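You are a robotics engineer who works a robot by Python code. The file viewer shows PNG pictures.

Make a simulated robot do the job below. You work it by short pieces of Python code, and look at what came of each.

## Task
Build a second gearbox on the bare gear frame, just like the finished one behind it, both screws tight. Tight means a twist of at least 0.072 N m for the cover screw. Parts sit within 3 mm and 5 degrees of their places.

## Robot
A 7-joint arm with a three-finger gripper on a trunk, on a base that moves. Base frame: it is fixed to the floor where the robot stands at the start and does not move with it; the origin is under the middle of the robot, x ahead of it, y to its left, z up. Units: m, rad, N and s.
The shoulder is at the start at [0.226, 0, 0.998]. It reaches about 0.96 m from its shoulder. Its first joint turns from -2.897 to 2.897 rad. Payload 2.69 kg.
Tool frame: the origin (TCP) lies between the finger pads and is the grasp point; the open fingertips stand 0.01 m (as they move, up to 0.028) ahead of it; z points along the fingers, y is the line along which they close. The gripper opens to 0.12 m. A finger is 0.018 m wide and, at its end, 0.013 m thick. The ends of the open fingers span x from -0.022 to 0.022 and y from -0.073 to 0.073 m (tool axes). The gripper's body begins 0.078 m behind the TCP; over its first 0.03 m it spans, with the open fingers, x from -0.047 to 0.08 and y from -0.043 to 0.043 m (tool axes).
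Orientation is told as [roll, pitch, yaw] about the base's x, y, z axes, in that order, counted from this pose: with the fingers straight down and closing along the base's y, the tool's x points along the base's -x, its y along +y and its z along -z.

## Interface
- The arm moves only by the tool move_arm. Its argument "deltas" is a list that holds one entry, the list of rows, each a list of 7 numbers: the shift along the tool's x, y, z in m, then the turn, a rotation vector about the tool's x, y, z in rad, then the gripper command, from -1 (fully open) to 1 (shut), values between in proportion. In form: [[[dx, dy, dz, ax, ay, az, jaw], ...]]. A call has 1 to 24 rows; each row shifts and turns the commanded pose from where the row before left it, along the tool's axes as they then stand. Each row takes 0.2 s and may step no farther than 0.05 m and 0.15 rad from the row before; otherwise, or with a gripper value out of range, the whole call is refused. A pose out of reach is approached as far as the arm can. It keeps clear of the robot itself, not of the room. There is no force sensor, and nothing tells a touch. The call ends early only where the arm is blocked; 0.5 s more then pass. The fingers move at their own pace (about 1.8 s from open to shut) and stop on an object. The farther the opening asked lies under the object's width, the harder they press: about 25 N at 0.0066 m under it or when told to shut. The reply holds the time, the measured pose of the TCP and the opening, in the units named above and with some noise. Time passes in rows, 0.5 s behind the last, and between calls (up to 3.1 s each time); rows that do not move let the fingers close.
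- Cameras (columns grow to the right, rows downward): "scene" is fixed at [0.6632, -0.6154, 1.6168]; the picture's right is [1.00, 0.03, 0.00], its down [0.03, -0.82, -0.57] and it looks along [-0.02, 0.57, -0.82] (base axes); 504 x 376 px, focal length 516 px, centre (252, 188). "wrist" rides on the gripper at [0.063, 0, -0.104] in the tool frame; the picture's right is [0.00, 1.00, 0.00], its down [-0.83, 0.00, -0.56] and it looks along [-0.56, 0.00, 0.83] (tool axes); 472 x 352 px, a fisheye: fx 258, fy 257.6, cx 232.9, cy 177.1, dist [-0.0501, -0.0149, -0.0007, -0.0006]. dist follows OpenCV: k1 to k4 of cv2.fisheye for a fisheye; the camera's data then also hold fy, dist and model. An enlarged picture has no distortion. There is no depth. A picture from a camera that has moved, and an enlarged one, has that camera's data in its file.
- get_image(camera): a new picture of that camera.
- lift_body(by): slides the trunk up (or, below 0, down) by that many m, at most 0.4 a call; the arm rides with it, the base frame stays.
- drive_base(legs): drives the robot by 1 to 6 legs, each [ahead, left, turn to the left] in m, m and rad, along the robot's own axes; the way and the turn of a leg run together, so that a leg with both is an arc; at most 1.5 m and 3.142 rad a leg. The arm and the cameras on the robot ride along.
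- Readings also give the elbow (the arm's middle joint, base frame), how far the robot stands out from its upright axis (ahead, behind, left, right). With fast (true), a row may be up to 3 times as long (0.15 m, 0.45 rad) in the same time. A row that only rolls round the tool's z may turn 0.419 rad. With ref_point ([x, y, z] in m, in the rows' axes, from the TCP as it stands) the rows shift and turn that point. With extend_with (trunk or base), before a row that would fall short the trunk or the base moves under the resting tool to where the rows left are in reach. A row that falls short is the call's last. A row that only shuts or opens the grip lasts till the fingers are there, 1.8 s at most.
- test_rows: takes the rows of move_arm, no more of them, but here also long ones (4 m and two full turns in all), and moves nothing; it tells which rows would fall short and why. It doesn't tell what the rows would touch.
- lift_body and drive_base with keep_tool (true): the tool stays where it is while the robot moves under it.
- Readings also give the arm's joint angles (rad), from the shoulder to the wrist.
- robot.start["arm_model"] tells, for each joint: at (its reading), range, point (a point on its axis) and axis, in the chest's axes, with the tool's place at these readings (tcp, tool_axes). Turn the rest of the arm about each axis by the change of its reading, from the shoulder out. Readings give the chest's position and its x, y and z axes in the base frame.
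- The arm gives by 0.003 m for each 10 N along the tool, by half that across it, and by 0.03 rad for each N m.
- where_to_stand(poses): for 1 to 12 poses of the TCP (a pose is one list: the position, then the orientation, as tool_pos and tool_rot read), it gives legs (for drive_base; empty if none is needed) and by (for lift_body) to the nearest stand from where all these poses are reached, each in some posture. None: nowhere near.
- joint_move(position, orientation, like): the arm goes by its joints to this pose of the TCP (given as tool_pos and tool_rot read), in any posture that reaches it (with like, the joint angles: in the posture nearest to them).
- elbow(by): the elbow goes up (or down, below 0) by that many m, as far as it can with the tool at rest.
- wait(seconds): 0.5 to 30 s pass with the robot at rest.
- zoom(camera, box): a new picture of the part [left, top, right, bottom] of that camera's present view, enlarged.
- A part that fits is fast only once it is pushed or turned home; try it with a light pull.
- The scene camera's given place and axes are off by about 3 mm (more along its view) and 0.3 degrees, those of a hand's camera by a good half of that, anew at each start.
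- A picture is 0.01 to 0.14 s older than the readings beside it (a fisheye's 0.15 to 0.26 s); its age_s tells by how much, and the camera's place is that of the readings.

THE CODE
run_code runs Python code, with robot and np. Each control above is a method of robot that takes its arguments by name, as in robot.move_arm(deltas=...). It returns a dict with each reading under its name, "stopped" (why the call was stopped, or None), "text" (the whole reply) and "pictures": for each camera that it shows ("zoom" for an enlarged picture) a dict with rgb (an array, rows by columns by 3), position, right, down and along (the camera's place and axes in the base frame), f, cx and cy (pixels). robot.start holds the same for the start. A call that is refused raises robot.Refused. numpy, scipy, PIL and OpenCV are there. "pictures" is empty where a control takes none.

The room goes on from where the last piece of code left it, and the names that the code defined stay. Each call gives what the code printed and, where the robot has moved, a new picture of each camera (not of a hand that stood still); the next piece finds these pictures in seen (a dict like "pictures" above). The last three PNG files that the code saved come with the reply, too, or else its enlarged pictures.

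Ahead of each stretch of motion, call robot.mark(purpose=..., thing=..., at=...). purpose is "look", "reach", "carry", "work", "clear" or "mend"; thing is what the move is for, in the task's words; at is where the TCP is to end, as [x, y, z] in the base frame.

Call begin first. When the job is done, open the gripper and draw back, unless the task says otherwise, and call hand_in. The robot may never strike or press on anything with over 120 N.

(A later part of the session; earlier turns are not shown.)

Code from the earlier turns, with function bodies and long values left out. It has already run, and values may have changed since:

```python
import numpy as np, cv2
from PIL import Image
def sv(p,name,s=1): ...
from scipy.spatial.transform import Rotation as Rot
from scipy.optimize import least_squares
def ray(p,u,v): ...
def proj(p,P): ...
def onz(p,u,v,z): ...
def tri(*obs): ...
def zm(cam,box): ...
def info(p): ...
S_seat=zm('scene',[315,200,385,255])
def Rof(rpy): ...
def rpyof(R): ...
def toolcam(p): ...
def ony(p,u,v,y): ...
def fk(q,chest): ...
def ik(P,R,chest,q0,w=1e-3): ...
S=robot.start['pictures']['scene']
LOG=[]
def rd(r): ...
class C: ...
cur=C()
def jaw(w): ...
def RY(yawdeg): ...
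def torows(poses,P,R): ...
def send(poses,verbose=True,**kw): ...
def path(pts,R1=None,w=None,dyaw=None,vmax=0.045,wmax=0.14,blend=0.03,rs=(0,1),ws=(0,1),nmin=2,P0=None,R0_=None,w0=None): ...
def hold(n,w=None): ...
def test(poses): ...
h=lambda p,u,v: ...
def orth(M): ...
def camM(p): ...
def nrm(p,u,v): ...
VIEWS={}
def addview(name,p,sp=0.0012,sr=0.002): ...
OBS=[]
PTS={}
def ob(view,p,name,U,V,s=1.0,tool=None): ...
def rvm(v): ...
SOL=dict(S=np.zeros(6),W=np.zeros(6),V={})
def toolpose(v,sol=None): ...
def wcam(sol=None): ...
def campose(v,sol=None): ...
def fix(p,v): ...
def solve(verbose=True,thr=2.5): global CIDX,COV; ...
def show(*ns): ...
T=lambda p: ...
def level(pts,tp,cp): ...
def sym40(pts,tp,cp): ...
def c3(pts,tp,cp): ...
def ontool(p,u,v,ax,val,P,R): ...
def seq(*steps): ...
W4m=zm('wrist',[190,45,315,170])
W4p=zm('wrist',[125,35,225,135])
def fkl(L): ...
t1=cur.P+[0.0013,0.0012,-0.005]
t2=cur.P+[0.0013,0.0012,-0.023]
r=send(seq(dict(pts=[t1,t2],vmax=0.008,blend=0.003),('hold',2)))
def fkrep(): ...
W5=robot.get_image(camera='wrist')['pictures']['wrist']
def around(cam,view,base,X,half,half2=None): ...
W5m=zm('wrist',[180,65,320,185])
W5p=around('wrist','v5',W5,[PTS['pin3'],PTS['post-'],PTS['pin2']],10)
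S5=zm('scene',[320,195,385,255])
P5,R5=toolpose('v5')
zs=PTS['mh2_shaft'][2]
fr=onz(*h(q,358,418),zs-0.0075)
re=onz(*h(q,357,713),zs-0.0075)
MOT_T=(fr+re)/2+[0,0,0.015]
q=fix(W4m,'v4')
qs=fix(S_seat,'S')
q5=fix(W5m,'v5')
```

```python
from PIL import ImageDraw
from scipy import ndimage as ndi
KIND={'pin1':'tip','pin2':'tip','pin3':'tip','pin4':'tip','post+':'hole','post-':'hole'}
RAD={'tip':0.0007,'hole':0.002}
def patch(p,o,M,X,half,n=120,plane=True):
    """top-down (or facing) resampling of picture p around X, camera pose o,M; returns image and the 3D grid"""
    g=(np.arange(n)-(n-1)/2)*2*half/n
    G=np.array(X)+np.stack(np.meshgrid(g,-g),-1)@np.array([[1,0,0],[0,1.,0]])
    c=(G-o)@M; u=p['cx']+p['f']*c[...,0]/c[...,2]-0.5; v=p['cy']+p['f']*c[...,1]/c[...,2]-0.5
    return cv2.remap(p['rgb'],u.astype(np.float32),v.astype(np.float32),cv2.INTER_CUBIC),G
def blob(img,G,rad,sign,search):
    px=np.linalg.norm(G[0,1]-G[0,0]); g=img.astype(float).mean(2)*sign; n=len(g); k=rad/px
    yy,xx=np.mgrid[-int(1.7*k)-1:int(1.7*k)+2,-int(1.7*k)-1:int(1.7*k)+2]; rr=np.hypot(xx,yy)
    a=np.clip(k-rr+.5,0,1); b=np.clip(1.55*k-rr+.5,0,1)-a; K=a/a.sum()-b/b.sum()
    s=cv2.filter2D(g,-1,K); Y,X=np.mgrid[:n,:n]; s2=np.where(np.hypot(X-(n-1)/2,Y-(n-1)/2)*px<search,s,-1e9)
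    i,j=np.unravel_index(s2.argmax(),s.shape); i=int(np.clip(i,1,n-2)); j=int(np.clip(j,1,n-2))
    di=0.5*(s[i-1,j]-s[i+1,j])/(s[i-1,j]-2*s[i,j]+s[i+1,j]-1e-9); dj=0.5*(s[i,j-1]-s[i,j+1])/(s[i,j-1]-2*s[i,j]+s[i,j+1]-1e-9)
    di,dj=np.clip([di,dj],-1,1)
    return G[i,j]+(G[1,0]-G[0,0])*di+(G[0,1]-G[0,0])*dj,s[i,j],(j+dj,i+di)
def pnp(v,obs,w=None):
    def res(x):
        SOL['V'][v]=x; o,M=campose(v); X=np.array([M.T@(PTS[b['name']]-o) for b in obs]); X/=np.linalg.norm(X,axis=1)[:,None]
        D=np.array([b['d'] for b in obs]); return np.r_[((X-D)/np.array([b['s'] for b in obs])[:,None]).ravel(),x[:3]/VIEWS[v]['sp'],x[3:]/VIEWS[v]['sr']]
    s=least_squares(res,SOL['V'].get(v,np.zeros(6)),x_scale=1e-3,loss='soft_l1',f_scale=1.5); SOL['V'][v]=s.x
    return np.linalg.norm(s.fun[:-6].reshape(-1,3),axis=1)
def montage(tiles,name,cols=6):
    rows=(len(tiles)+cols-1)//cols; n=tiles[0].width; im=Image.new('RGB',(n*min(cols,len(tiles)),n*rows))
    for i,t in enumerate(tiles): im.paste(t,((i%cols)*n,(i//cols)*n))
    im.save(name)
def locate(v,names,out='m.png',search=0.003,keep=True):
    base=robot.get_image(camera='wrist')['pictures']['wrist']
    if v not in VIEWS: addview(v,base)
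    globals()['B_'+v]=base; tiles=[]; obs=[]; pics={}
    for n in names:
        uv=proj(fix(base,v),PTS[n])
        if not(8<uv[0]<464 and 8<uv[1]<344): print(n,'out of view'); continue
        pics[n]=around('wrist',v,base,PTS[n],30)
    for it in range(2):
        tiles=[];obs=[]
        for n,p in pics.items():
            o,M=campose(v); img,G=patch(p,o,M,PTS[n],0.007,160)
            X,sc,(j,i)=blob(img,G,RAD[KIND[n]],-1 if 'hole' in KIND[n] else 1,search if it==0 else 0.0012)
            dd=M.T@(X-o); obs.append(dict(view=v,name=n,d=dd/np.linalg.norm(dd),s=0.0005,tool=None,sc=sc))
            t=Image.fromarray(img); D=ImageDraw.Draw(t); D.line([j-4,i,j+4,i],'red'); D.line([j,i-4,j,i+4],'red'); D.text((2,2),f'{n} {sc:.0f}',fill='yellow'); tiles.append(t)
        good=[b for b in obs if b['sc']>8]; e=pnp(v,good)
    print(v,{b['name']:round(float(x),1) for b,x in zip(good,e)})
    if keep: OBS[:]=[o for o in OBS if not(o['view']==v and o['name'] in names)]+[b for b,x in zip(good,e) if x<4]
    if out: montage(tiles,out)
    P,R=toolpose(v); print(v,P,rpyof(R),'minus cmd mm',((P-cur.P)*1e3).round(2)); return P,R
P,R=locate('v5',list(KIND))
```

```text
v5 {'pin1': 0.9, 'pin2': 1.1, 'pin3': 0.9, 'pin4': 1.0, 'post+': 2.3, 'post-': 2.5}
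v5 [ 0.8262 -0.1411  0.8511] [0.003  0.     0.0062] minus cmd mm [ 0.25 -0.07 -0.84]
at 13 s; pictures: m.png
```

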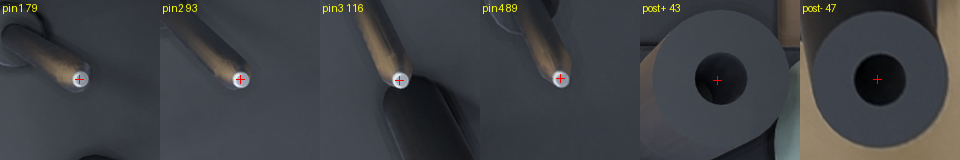

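```python
RAD['hole']=0.00225
def blob(img,G,rad,sign,search):
    px=np.linalg.norm(G[0,1]-G[0,0]); g=img.astype(float).mean(2)*sign; n=len(g); k=rad/px; wd=min(k,max(4,0.22*k))
    m=int(k+wd)+3; yy,xx=np.mgrid[-m:m+1,-m:m+1]; rr=np.hypot(xx,yy)
    disc=lambda r_:np.clip(r_-rr+.5,0,1)
    a=disc(k)-(disc(k-wd) if k>10 else 0); b=disc(k+wd)-disc(k); K=a/a.sum()-b/b.sum()
    s=cv2.filter2D(g,-1,K); Y,X=np.mgrid[:n,:n]; s2=np.where(np.hypot(X-(n-1)/2,Y-(n-1)/2)*px<search,s,-1e9)
    i,j=np.unravel_index(s2.argmax(),s.shape); i=int(np.clip(i,1,n-2)); j=int(np.clip(j,1,n-2))
    di=0.5*(s[i-1,j]-s[i+1,j])/(s[i-1,j]-2*s[i,j]+s[i+1,j]-1e-9); dj=0.5*(s[i,j-1]-s[i,j+1])/(s[i,j-1]-2*s[i,j]+s[i,j+1]-1e-9)
    di,dj=np.clip([di,dj],-1,1)
    return G[i,j]+(G[1,0]-G[0,0])*di+(G[0,1]-G[0,0])*dj,s[i,j],(j+dj,i+di)
FR=list(KIND)
P,R=locate('v5',FR,out=None); print(P+R@MOT_T)
r=send(seq(dict(pts=[cur.P+[-0.0018,0.0002,-0.002]]),('hold',2))); fkrep()
P,R=locate('v6',FR); mb=P+R@MOT_T; e=mb[:2]-[0.8201,-0.1411]; print('motor bottom',mb,e)
if abs(e[0])<0.0007 and abs(e[1])<0.0009:
    r=send(seq(dict(pts=[cur.P+[0,0,0.8035-mb[2]]],vmax=0.004),('hold',2))); fkrep()
    P,R=locate('v7',FR); print('motor bottom',P+R@MOT_T)
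    W7m=zm('wrist',[180,65,320,185]); sv(W7m,'a.png',2)
```

```text
v5 {'pin1': 0.7, 'pin2': 0.3, 'pin3': 0.6, 'pin4': 0.7, 'post+': 0.3, 'post-': 0.1}
v5 [ 0.8262 -0.1411  0.8508] [0.0013 0.0007 0.0064] minus cmd mm [ 0.24 -0.12 -1.11]
[ 0.8221 -0.1413  0.8142]
t 14.2 cmd [ 0.8242 -0.1408  0.8499] err mm [1.9 1.  0.3] rot err [0.003 0.    0.002] open 0.02 q [-0.909, 1.747, 1.464, 1.89, 1.37, 1.616, 2.15] elbow [0.5983, 0.1433, 1.0615] chest [0.2547, -0.1174, 0.9957]
fk [ 0.8246 -0.1398  0.8502] fk-cmd [0.4 1.  0.3] [0.0005 0.0003 0.0011]
v6 {'pin1': 0.9, 'pin2': 0.3, 'pin3': 0.5, 'pin4': 0.6, 'post+': 0.6, 'post-': 0.2}
v6 [ 0.8243 -0.1399  0.8491] [ 0.0004 -0.0005  0.0067] minus cmd mm [ 0.07  0.9  -0.77]
motor bottom [ 0.8202 -0.1401  0.8126] [0.0001 0.001 ]
at 14 s; pictures: scene, wrist, m.png
```

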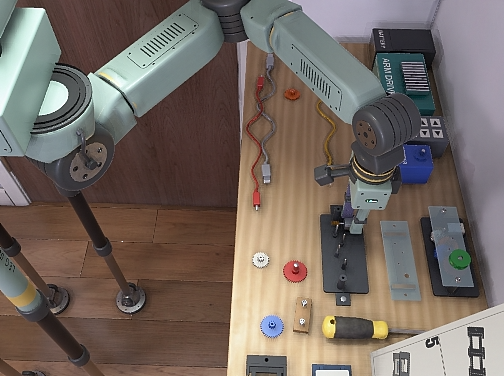

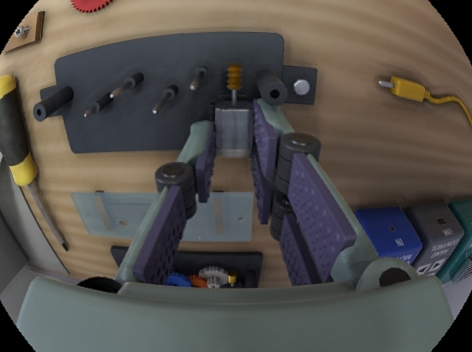

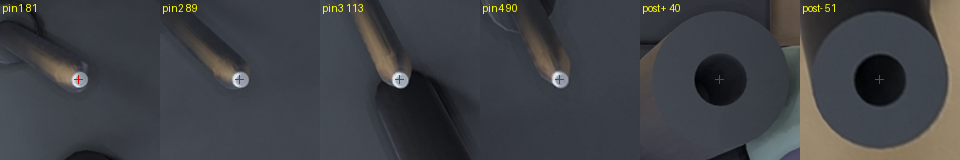

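```python
r=send(seq(dict(pts=[cur.P+[0,-0.0007,-0.002],cur.P+[0,-0.0007,-0.0098]],vmax=0.004,blend=0.001),('hold',2))); fkrep()
P,R=locate('v7',FR); print('motor bottom',P+R@MOT_T)
W7m=zm('wrist',[180,65,320,185]); sv(W7m,'a.png',2)
S7=zm('scene',[320,195,385,255]); sv(S7,'c.png',2)
```

```text
t 15.5 cmd [ 0.8242 -0.1415  0.8401] err mm [1.3 1.5 2. ] rot err [0.001 0.    0.002] open 0.02 q [-0.909, 1.737, 1.478, 1.895, 1.384, 1.606, 2.149] elbow [0.598, 0.1411, 1.0589] chest [0.2546, -0.1174, 0.9958]
fk [ 0.8246 -0.1397  0.842 ] fk-cmd [0.4 1.8 1.9] [0.0013 0.0004 0.0001]
v7 {'pin1': 0.8, 'pin2': 0.2, 'pin3': 0.5, 'pin4': 0.7, 'post+': 0.4, 'post-': 0.5}
v7 [ 0.8243 -0.1407  0.8412] [-0.001  -0.0003  0.0056] minus cmd mm [0.11 0.77 1.11]
motor bottom [ 0.8202 -0.141   0.8047]
at 16 s; pictures: scene, wrist, m.png, a.png, c.png
```

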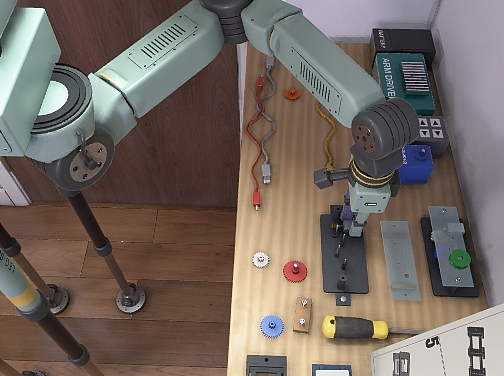

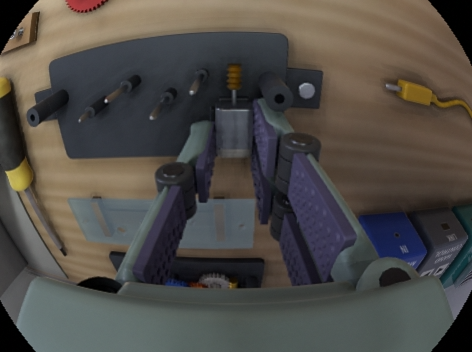

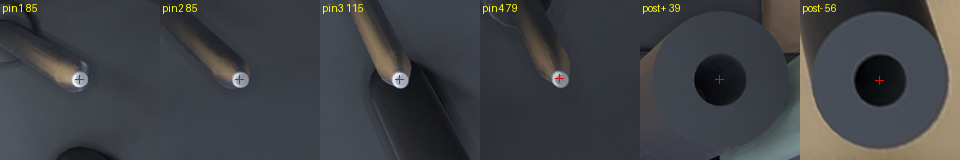

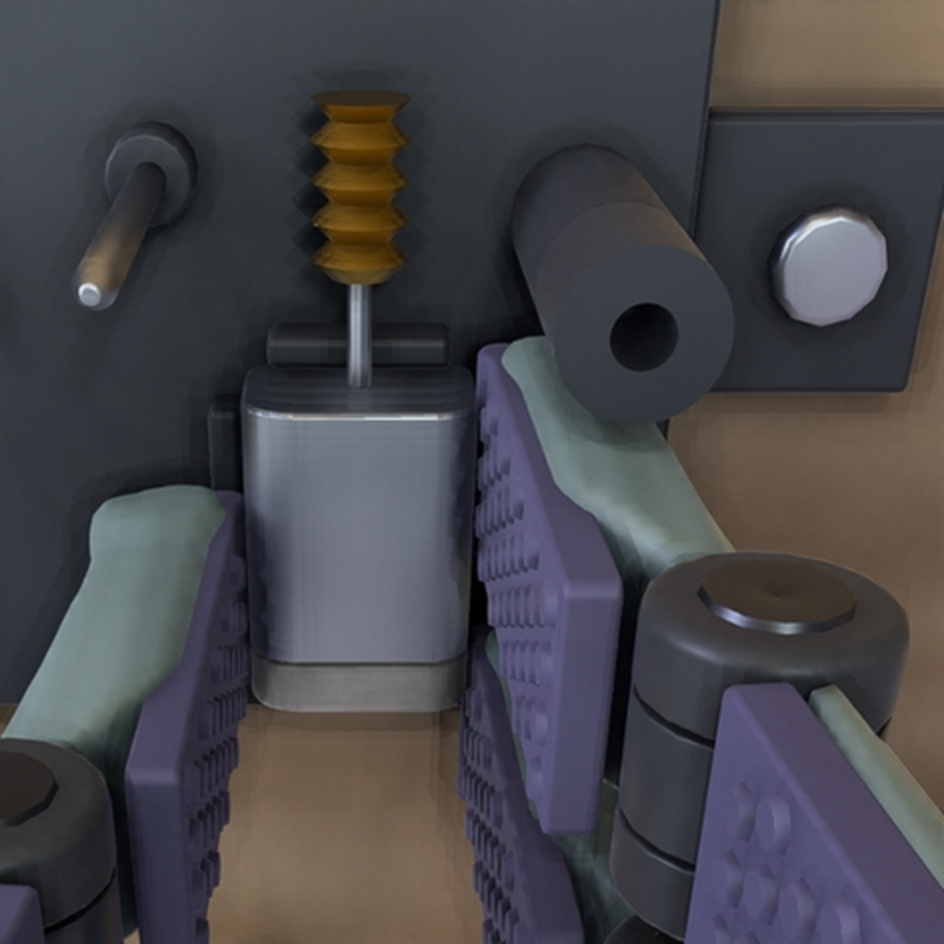

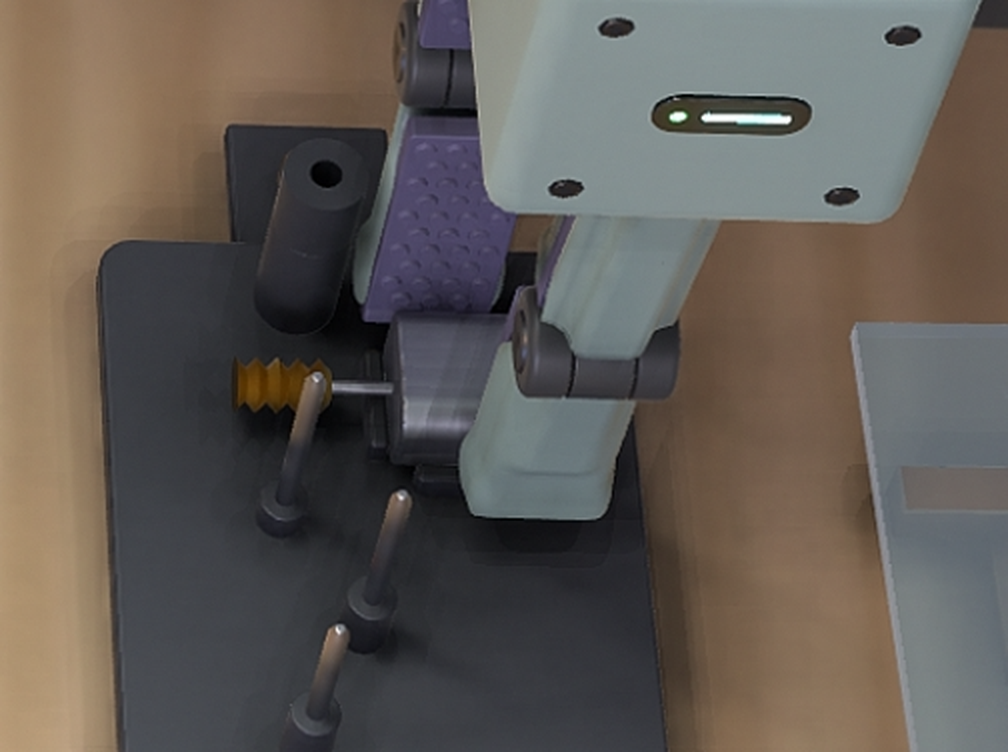

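```python
robot.mark(purpose='work',thing='motor',at=[0.8243,-0.1407,0.840])
r=send(seq(dict(pts=[cur.P+[0,0,-0.003]]),('hold',1))); fkrep()
P,R=locate('v8',FR,out=None); print('motor bottom',P+R@MOT_T)
W8m=zm('wrist',[180,65,320,185]); sv(W8m,'a.png',2)
S8=zm('scene',[320,195,385,255]); sv(S8,'c.png',2)
```

```text
t 16.2 cmd [ 0.8242 -0.1415  0.8371] err mm [1.2 1.5 5. ] rot err [ 0.001 -0.004  0.001] open 0.02 q [-0.909, 1.737, 1.478, 1.897, 1.386, 1.602, 2.147] elbow [0.598, 0.1411, 1.0589] chest [0.2542, -0.1174, 0.996]
fk [ 0.8246 -0.1406  0.8424] fk-cmd [0.4 0.9 5.3] [-0.0007 -0.0039  0.0002]
v8 {'pin1': 0.9, 'pin2': 0.5, 'pin3': 0.4, 'pin4': 0.6, 'post+': 0.3, 'post-': 0.3}
v8 [ 0.8243 -0.1407  0.8413] [-0.0009 -0.0045  0.0064] minus cmd mm [0.06 0.78 4.25]
motor bottom [ 0.8203 -0.141   0.8048]
at 16 s; pictures: scene, wrist, a.png, c.png
```

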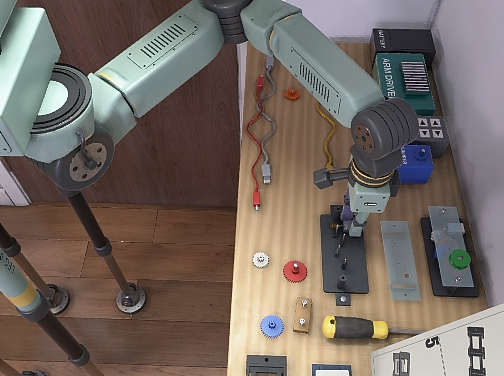

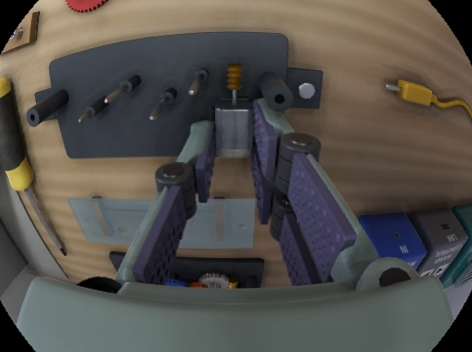

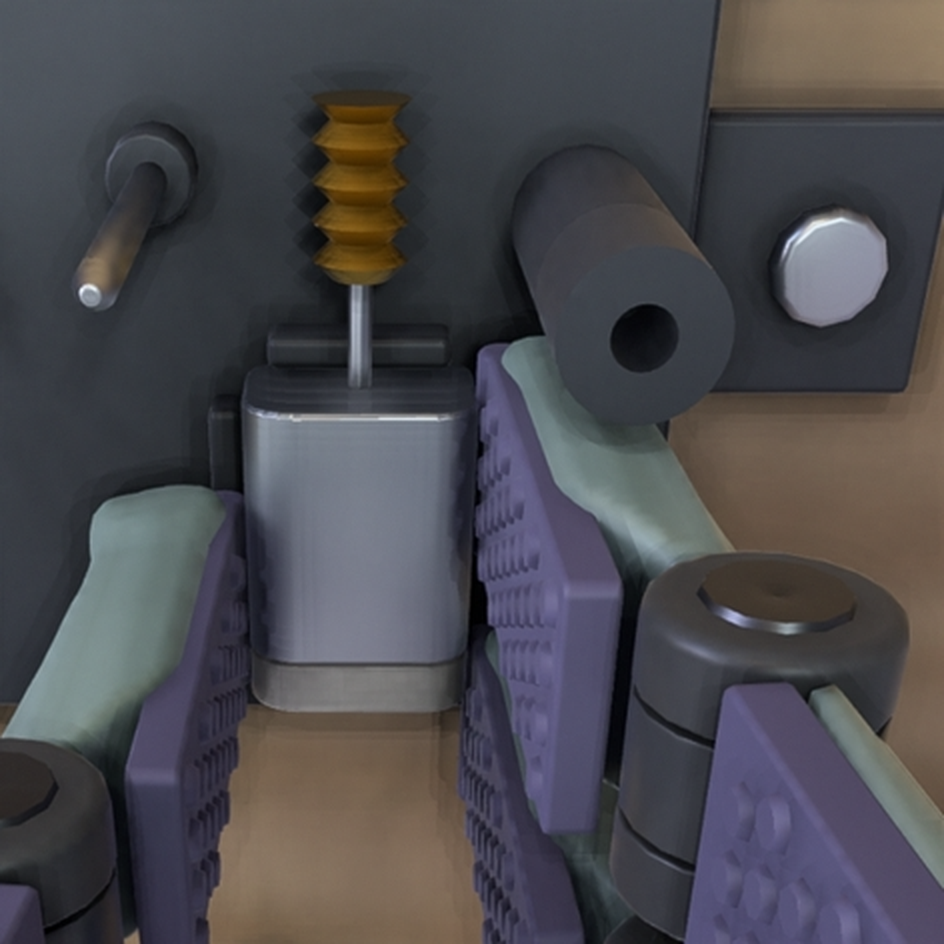

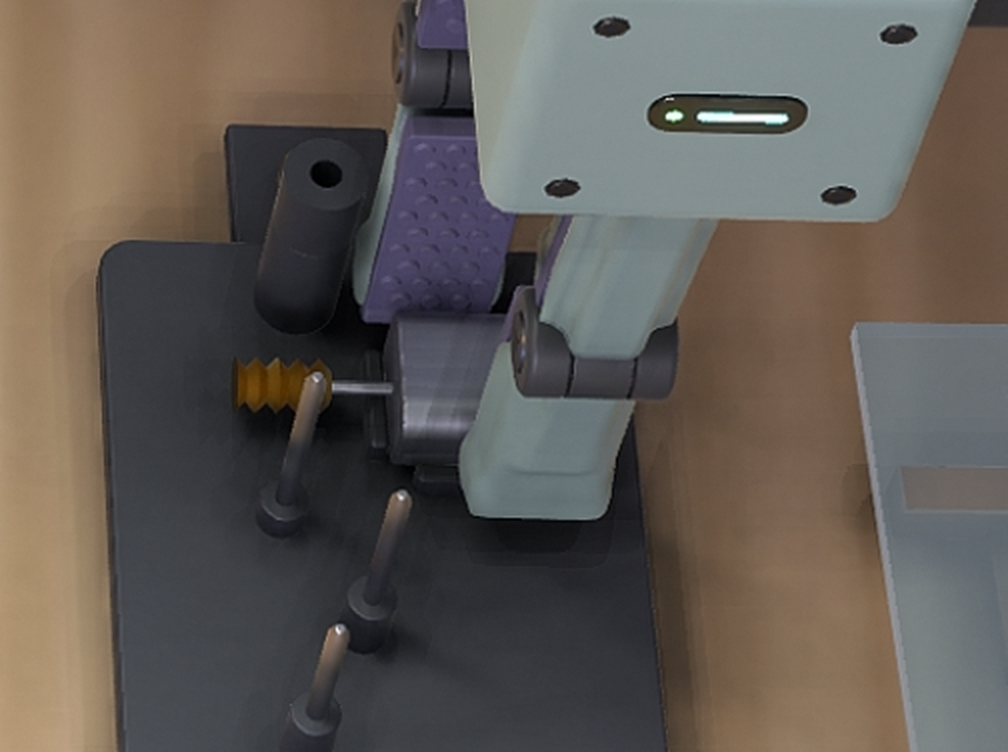

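```python
solve(); show('post+','post-','pin1','pin2','pin3','pin4','white0','orange0','blue0','red0','m_shaft')
def onaxis(p,u,v,xy):
    o,dd=ray(p,u,v); t=np.dot(np.array(xy)-o[:2],dd[:2])/np.dot(dd[:2],dd[:2]); X=o+t*dd; return X[2],np.linalg.norm(X[:2]-xy)
q=fix(W4p,'v4')
for n,uv in [('pin1',(794,420)),('pin2',(584,560)),('pin3',(298,452)),('pin4',(28,601))]: print(n,onaxis(*h(q,*uv),PTS[n][:2]))
def polar(p,v,X,r0,r1,n=1440):
    o,M=campose(v); a=np.arange(n)*2*np.pi/n; rr=np.linspace(r0,r1,8)
    G=np.array(X)+np.stack([rr[:,None]*np.cos(a),rr[:,None]*np.sin(a),0*rr[:,None]*a],-1)
    c=(G-o)@M; u=p['cx']+p['f']*c[...,0]/c[...,2]-0.5; vv=p['cy']+p['f']*c[...,1]/c[...,2]-0.5
    return a,cv2.remap(p['rgb'],u.astype(np.float32),vv.astype(np.float32),cv2.INTER_LINEAR).astype(float).mean(0)
tiles=[]
SG={}
for n,rad,dz in [('white0',0.015,0.008),('orange0',0.017,0.008),('blue0',0.019,0.008),('red0',0.021,0.022)]:
    p=around('scene','S',S,PTS[n]-[0,0,dz],20); SG[n]=p
    img,G=patch(p,*campose('S'),PTS[n]-[0,0,dz],0.025,400); t=Image.fromarray(img); D=ImageDraw.Draw(t); k=rad/0.025*200; D.ellipse([200-k,200-k,200+k,200+k],outline='lime'); tiles.append(t)
    a,c=polar(p,'S',PTS[n]-[0,0,dz],rad-0.0015,rad-0.0005); F=np.abs(np.fft.rfft(c,axis=0)).sum(1); print(n,np.argsort(-F[20:60])[:3]+20)
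montage(tiles,'m.png',2)
```

```text
rms 0.37 S [-0.0026  0.0005 -0.0019 -0.0018  0.0028  0.0015] W [-0.0022 -0.0009  0.0011 -0.0002 -0.003   0.002 ]
outliers []
post+ [ 0.7939 -0.1221  0.8404] sd mm [0.61 0.53 1.01]
post- [ 0.794  -0.2543  0.8404] sd mm [0.67 0.7  0.99]
pin1 [ 0.7899 -0.1582  0.8451] sd mm [0.6  0.52 0.98]
pin2 [ 0.8005 -0.1764  0.8451] sd mm [0.62 0.54 0.96]
pin3 [ 0.7907 -0.1973  0.8451] sd mm [0.62 0.57 0.96]
pin4 [ 0.8013 -0.2199  0.8378] sd mm [0.65 0.64 1.02]
white0 [ 0.6592 -0.2081  0.8134] sd mm [0.98 0.85 1.18]
orange0 [0.7179 0.1941 0.8134] sd mm [0.93 1.16 1.16]
blue0 [ 0.6804 -0.3254  0.8134] sd mm [1.06 0.9  1.18]
red0 [ 0.719  -0.2277  0.8281] sd mm [1.04 0.81 1.46]
m_shaft [0.7136 0.1286 0.8078] sd mm [0.89 1.1  1.22]
pin1 (np.float64(0.8113104986471955), np.float64(2.9623418546902568e-05))
pin2 (np.float64(0.8154405343827048), np.float64(6.113075187150719e-05))
pin3 (np.float64(0.821299763648668), np.float64(5.9377502536336496e-05))
pin4 (np.float64(0.8262192067255284), np.float64(2.104991648886524e-05))
white0 [29 27 28]
orange0 [34 31 33]
blue0 [37 36 38]
red0 [41 42 39]
at 16 s; pictures: m.png
```

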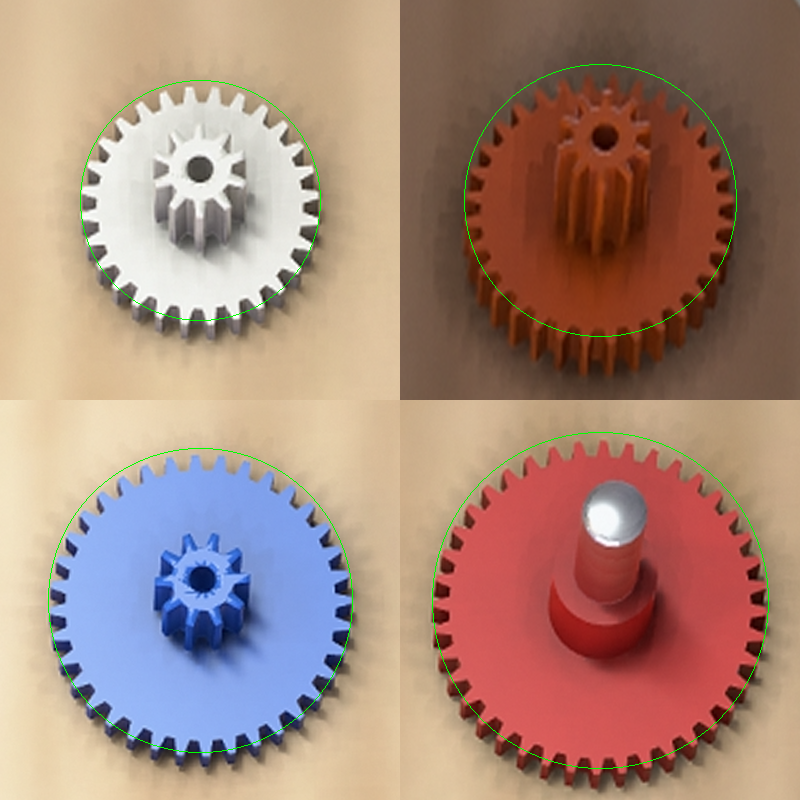

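```python
from scipy.optimize import minimize
def outline(N,ph,tw=0.40,rw=1.0):
    """tooth outline points and outward normals, module 1 mm"""
    ra,rf=(N/2+1)*1e-3,(N/2-1.2)*1e-3
    if N==10: tw,rw=0.3,0.72
    pts=[];nr=[]
    for k in range(N):
        a=ph+k*2*np.pi/N; er=np.array([np.cos(a),np.sin(a)]); et=np.array([-er[1],er[0]])
        for s in(1,-1):
            A=er*rf+s*et*rw*1e-3; B=er*ra+s*et*tw*1e-3; t=(B-A)/np.linalg.norm(B-A); nn=s*np.array([-t[1],t[0]])
            for f in(0.3,0.55,0.8): pts.append(A+(B-A)*f); nr.append(nn)
        pts.append(er*ra);nr.append(er); a2=a+np.pi/N; e2=np.array([np.cos(a2),np.sin(a2)]); pts.append(e2*rf); nr.append(e2)
    return np.array(pts),np.array(nr)
def samp(p,o,M,G,img=None):
    c=(G-o)@M; u=p['cx']+p['f']*c[...,0]/c[...,2]-0.5; v=p['cy']+p['f']*c[...,1]/c[...,2]-0.5
    im=p['rgb'] if img is None else img
    return np.stack([ndi.map_coordinates(im[...,k],[v,u],order=1,mode='nearest',output=float) for k in range(3)],-1)
def fitgear(p,v,X,N,arc=(0,360),ph0=None,search=0.0015,freez=False,zsign=1,eps=0.0002):
    o,M=campose(v); X=np.array(X,float); img=cv2.GaussianBlur(p['rgb'].astype(np.float32),(0,0),0.7); rf=(N/2-1.2)*1e-3
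    vd=(X-o)/np.linalg.norm(X-o)
    def score(x):
        q,nn=outline(N,x[2]); a=(np.degrees(np.arctan2(q[:,1],q[:,0]))-arc[0])%360; k=a<=(arc[1]-arc[0]); q,nn=q[k],nn[k]
        c=X+[x[0],x[1],0]+(vd*x[3] if freez else 0); f=lambda z:c+np.c_[z,np.zeros(len(z))]
        ref=samp(p,o,M,f(q/np.linalg.norm(q,axis=1)[:,None]*(rf-0.0006)),img)
        di=np.linalg.norm(samp(p,o,M,f(q-nn*eps),img)-ref,axis=1); do=np.linalg.norm(samp(p,o,M,f(q+nn*eps),img)-ref,axis=1)
        return -np.mean(np.tanh(do/35)-np.tanh(di/35))
    g=np.arange(-search,search+1e-9,0.0004) if search else [0]
    phs=np.arange(6)*2*np.pi/N/6 if ph0 is None else [ph0]
    best=min(((score([a,b,c,0]),a,b,c) for a in g for b in g for c in phs))
    sc=np.array([3e-4,3e-4,0.6/N,1.5e-3]); x0=np.array([*best[1:],0])/sc; n=4 if freez else 3
    ff=lambda y:score(np.r_[y,0][:4]*sc)
    s=minimize(ff,x0[:n],method='Nelder-Mead',options=dict(initial_simplex=np.vstack([x0[:n],x0[:n]+np.eye(n)]),xatol=0.02,fatol=1e-4)); x=np.r_[s.x,0][:4]*sc
    c=X+[x[0],x[1],0]+vd*x[3]; ph=x[2]%(2*np.pi/N); half=(N/2+4)*1e-3
    im,G=patch(p,o,M,c,half,460); t=Image.fromarray(im); D=ImageDraw.Draw(t)
    for z in outline(N,ph)[0]: D.point([229.5+z[0]/half*230,229.5-z[1]/half*230],'lime' if N!=28 else 'red')
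    return c,np.degrees(ph),-s.fun,t
tiles=[];PH={}
for n,N,dz in [('white0',28,0.0096),('orange0',32,0.0096),('blue0',36,0.0096),('red0',40,0.024)]:
    c,ph,sc,t=fitgear(SG[n],'S',PTS[n]-[0,0,dz],N); print(n,c,c-PTS[n],ph,sc); tiles.append(t); PH[n]=ph
    if N<40:
        c,ph,sc,t=fitgear(SG[n],'S',PTS[n],10,search=0); print('  pinion',c-PTS[n],ph,sc)
montage(tiles,'m.png',2)
q=fix(W8m,'v8')
print([onz(*h(q,*uv),0.8128) for uv in [(313,98),(313,137),(313,181),(313,221),(313,261)]],[onz(*h(q,*uv),0.8128) for uv in [(409,98),(407,181),(406,261)]])
```

```text
white0 [ 0.6592 -0.208   0.8038] [ 0.      0.0001 -0.0096] 5.729438120684471 0.48101461642710336
  pinion [-0.     -0.0002  0.    ] 18.56786761345966 0.43182932035394533
orange0 [0.718  0.1945 0.8038] [ 0.0001  0.0004 -0.0096] 5.042052608478709 0.4009108973171712
  pinion [ 0.     -0.0001  0.    ] 13.297157290154558 0.3179665660122871
blue0 [ 0.6805 -0.3254  0.8038] [ 0.0002 -0.     -0.0096] 2.119428504681988 0.42655248920333944
  pinion [ 0.0003 -0.0001  0.    ] 31.087771980435875 0.11036811426465898
red0 [ 0.7191 -0.2276  0.8041] [ 0.0002  0.0001 -0.024 ] 7.721274276274222 0.4648483661527557
[array([ 0.7835, -0.1447,  0.8128]), array([ 0.7864, -0.1447,  0.8128]), array([ 0.7896, -0.1448,  0.8128]), array([ 0.7927, -0.1448,  0.8128]), array([ 0.7958, -0.1448,  0.8128])] [array([ 0.7835, -0.1372,  0.8128]), array([ 0.7896, -0.1372,  0.8128]), array([ 0.7958, -0.1371,  0.8128])]
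at 16 s; pictures: m.png
```

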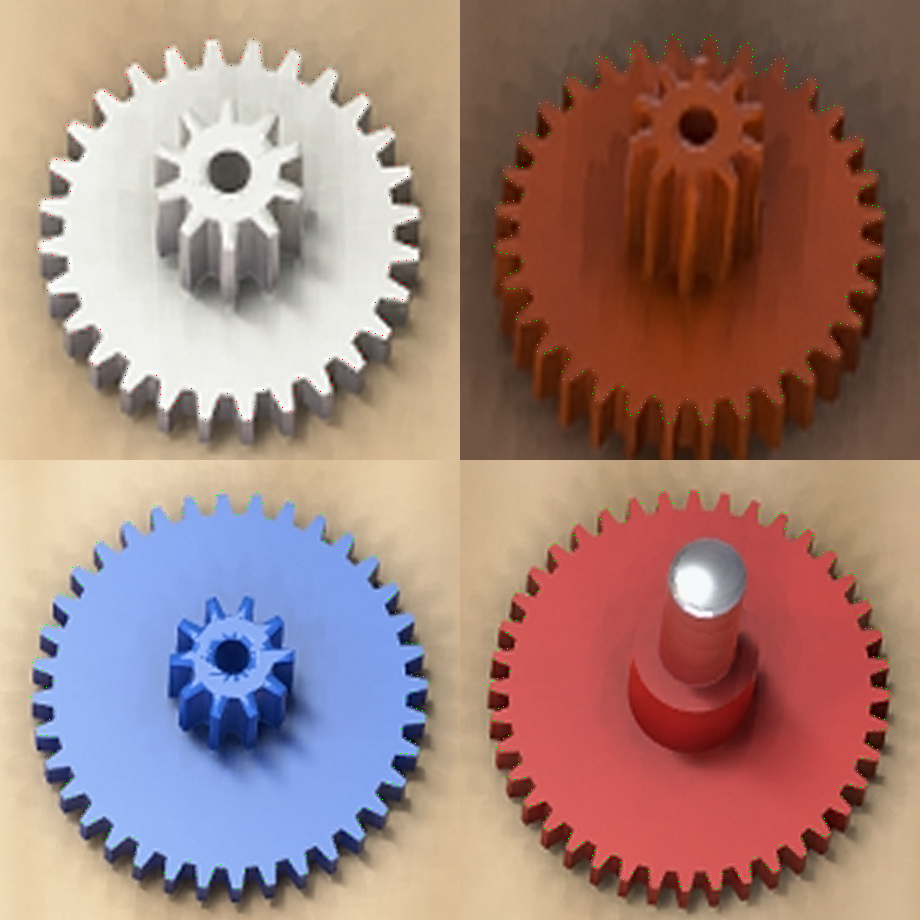

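```python
robot.mark(purpose='clear',thing='motor',at=[0.825,-0.141,0.885])
a=cur.P+[0,0,0.005]
send(seq(dict(pts=[a]),('jaw',0.027)))
Rw=RY(54.6); OFF=np.array([0.0,0.0,-0.0007])
g=PTS['white0']+[0,0,-0.006+0.0262]-Rw@np.array([0,0.0009,0])-OFF
robot.mark(purpose='reach',thing='white gear',at=list(g+OFF))
pp=seq(dict(pts=[a+[0.0012,0,0.008],a+[0.0012,0,0.062],g+[0,0,0.055],g+[0,0,0.008]],R1=Rw,rs=(0.22,0.85),blend=0.025,vmax=0.035),dict(pts=[g],nmin=2),('hold',2))
r=send(pp); fkrep()
W9=robot.get_image(camera='wrist')['pictures']['wrist']; addview('v9',W9)
W9m=zm('wrist',[175,60,295,180]); sv(W9m,'a.png',2)
S9=zm('scene',[315,200,385,255]); sv(S9,'c.png',2)
```

```text
t 17.1 cmd [ 0.8242 -0.1415  0.8421] err mm [-1.4  2.1  0.1] rot err [ 0.001 -0.004  0.001] open 0.0262 q [-0.913, 1.738, 1.477, 1.902, 1.386, 1.602, 2.143] elbow [0.5995, 0.1437, 1.0582] chest [0.2546, -0.1173, 0.9956]
t 20.6 cmd [ 0.6599 -0.2086  0.8343] err mm [ 0.7  1.3 -1.9] rot err [-0.0028 -0.0005 -0.0029] open 0.0262 q [-0.96, 1.88, 1.445, 2.402, 1.271, 1.424, 0.757] elbow [0.5797, 0.1449, 1.1113] chest [0.2544, -0.1175, 0.998]
fk [ 0.6599 -0.2067  0.8348] fk-cmd [0.  2.  0.5] [-0.0019 -0.0014 -0.0038]
at 21 s; pictures: scene, wrist, a.png, c.png
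```

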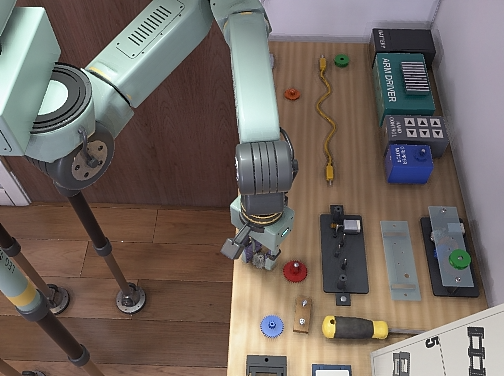

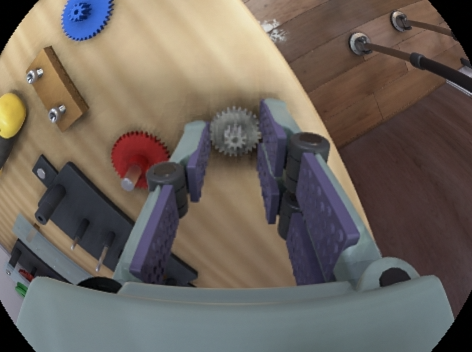

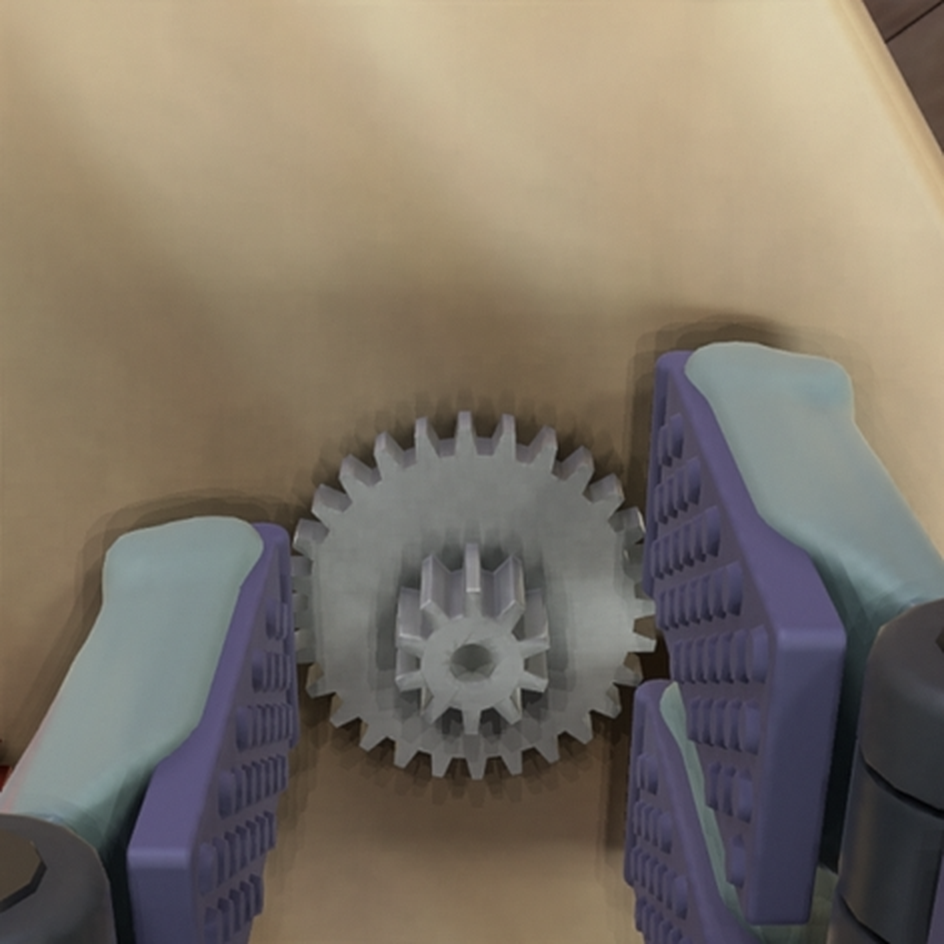

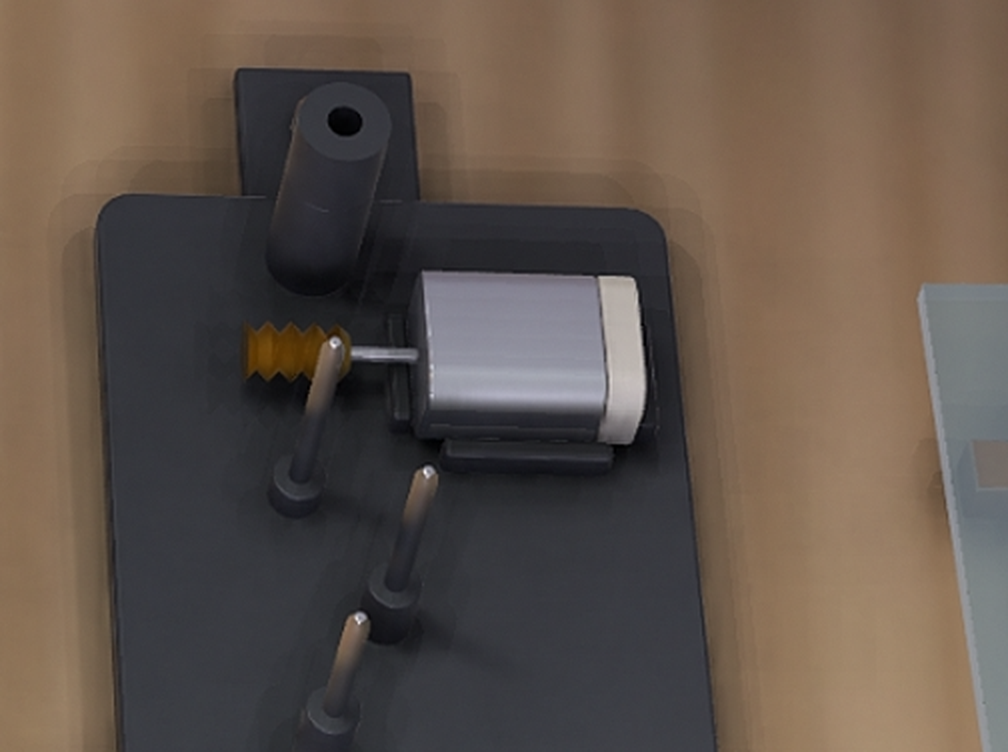

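```python
ob('v9',W9m,'white0',472,659,s=1.2)
P,R=locate('v9',['post-','pin4','pin3'])
W9r=zm('wrist',[105,120,185,200]); sv(W9r,'a.png',2)
W9s=zm('wrist',[15,0,125,135]); sv(W9s,'b.png',2)
X=onz(*h(fix(W9m,'v9'),472,659),0.8134)
c,ph,sc,t=fitgear(W9m,'v9',X-[0,0,0.0097],28,freez=True); print(c,ph,sc,R.T@(c-P),'pinion top',R.T@(X-P)); t.save('c.png')
```

```text
v9 {'post-': 1.5, 'pin4': 0.5, 'pin3': 2.8}
v9 [ 0.6592 -0.2072  0.8352] [ 0.0045 -0.0075  0.9513] minus cmd mm [-0.74  1.49  0.86]
[ 0.6582 -0.2076  0.8056] 5.1349905223659995 0.4704043697682175 [0.0012 0.0004 0.0295] pinion top [0.001  0.0004 0.0218]
at 21 s; pictures: a.png, b.png, c.png
```

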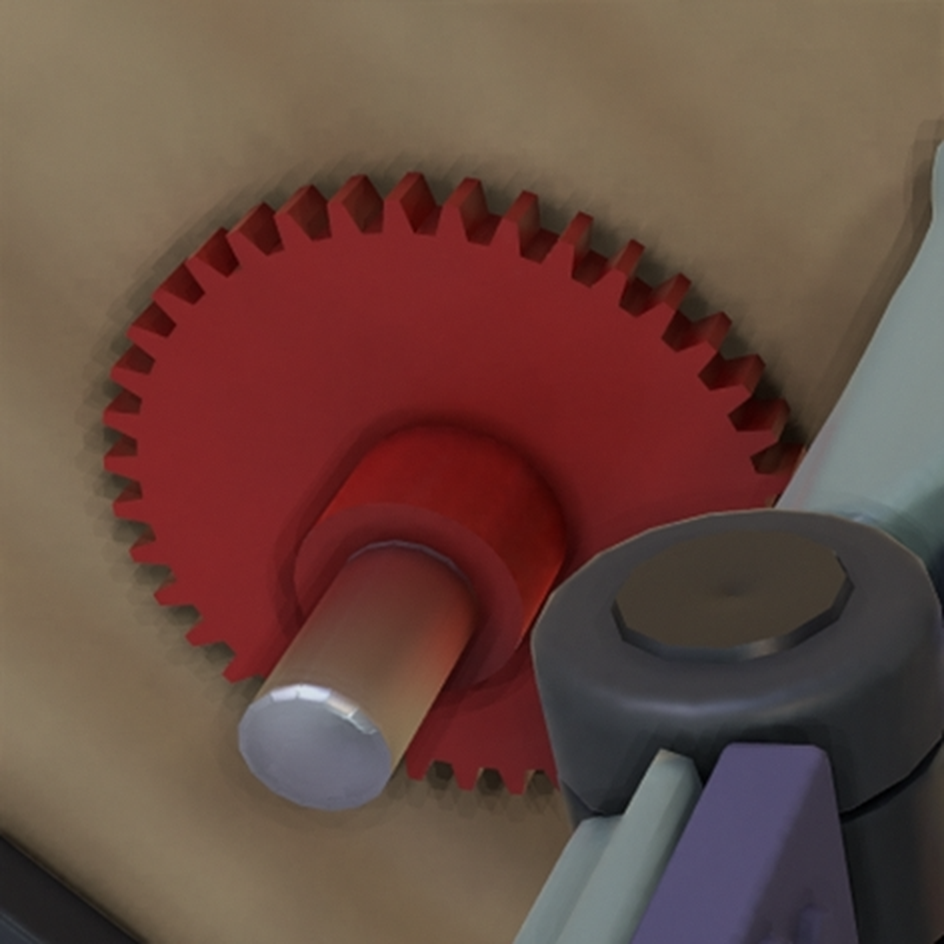

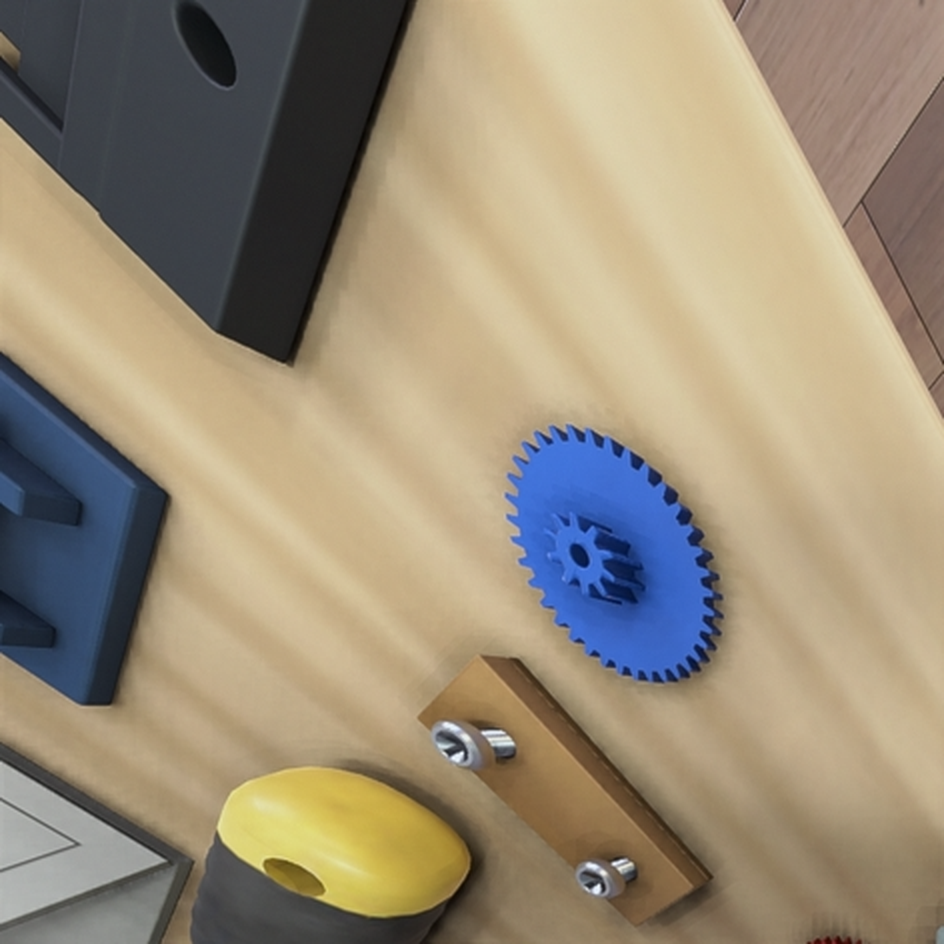

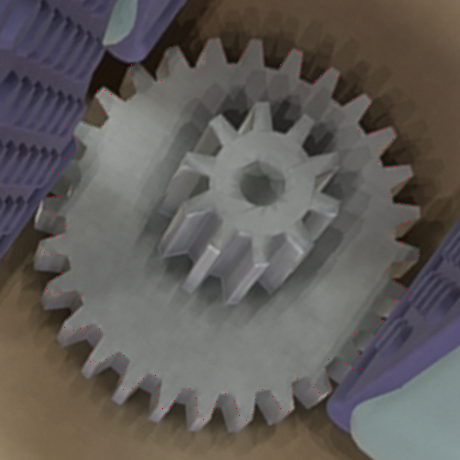

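```python
OBS[:]=[o for o in OBS if not(o['view']=='v9' and o['name'] in('pin3','pin4'))]
for n,U,V in [('blue0',580,555),('s2',452,746),('s1',594,879)]: ob('v9',W9s,n,U,V,s=1.2)
ob('v9',W9r,'red0',316,752,s=2.5)
solve(); show('white0','blue0','red0','s1','s2','pin1','post-'); P,R=toolpose('v9'); print(P,rpyof(R),R.T@(PTS['white0']-P))
r=send(seq(('jaw',0.004),('hold',1))); fkrep()
W10=robot.get_image(camera='wrist')['pictures']['wrist']; addview('v10',W10)
W10m=zm('wrist',[190,85,280,175]); sv(W10m,'a.png',2)
S10=zm('scene',[230,232,295,285]); sv(S10,'b.png',2)
```

```text
rms 0.38 S [-0.0028  0.0009 -0.0018 -0.002   0.0029  0.001 ] W [-0.0022 -0.0009  0.001  -0.0006 -0.003   0.0022]
outliers []
white0 [ 0.6588 -0.2082  0.8135] sd mm [0.75 0.69 1.11]
blue0 [ 0.6801 -0.3251  0.8135] sd mm [0.91 0.8  1.1 ]
red0 [ 0.7188 -0.2274  0.8284] sd mm [1.   0.68 1.35]
s1 [ 0.7318 -0.2897  0.8206] sd mm [0.76 0.67 1.11]
s2 [ 0.7277 -0.3216  0.8206] sd mm [0.79 0.71 1.11]
pin1 [ 0.7897 -0.1581  0.8453] sd mm [0.57 0.49 0.95]
post- [ 0.7938 -0.2541  0.8406] sd mm [0.63 0.62 0.95]
[ 0.66   -0.2072  0.8342] [-0.0007 -0.0004  0.9534] [0.0015 0.0004 0.0207]
t 21.8 cmd [ 0.6599 -0.2086  0.8343] err mm [ 0.7  1.3 -1.9] rot err [-0.0028 -0.0005 -0.0029] open 0.0068 q [-0.96, 1.88, 1.445, 2.402, 1.271, 1.422, 0.757] elbow [0.5797, 0.1449, 1.1113] chest [0.2544, -0.1174, 0.998]
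fk [ 0.66   -0.207   0.8348] fk-cmd [0.1 1.6 0.5] [-0.0039 -0.0017 -0.0038]
at 22 s; pictures: scene, wrist, a.png, b.png
```

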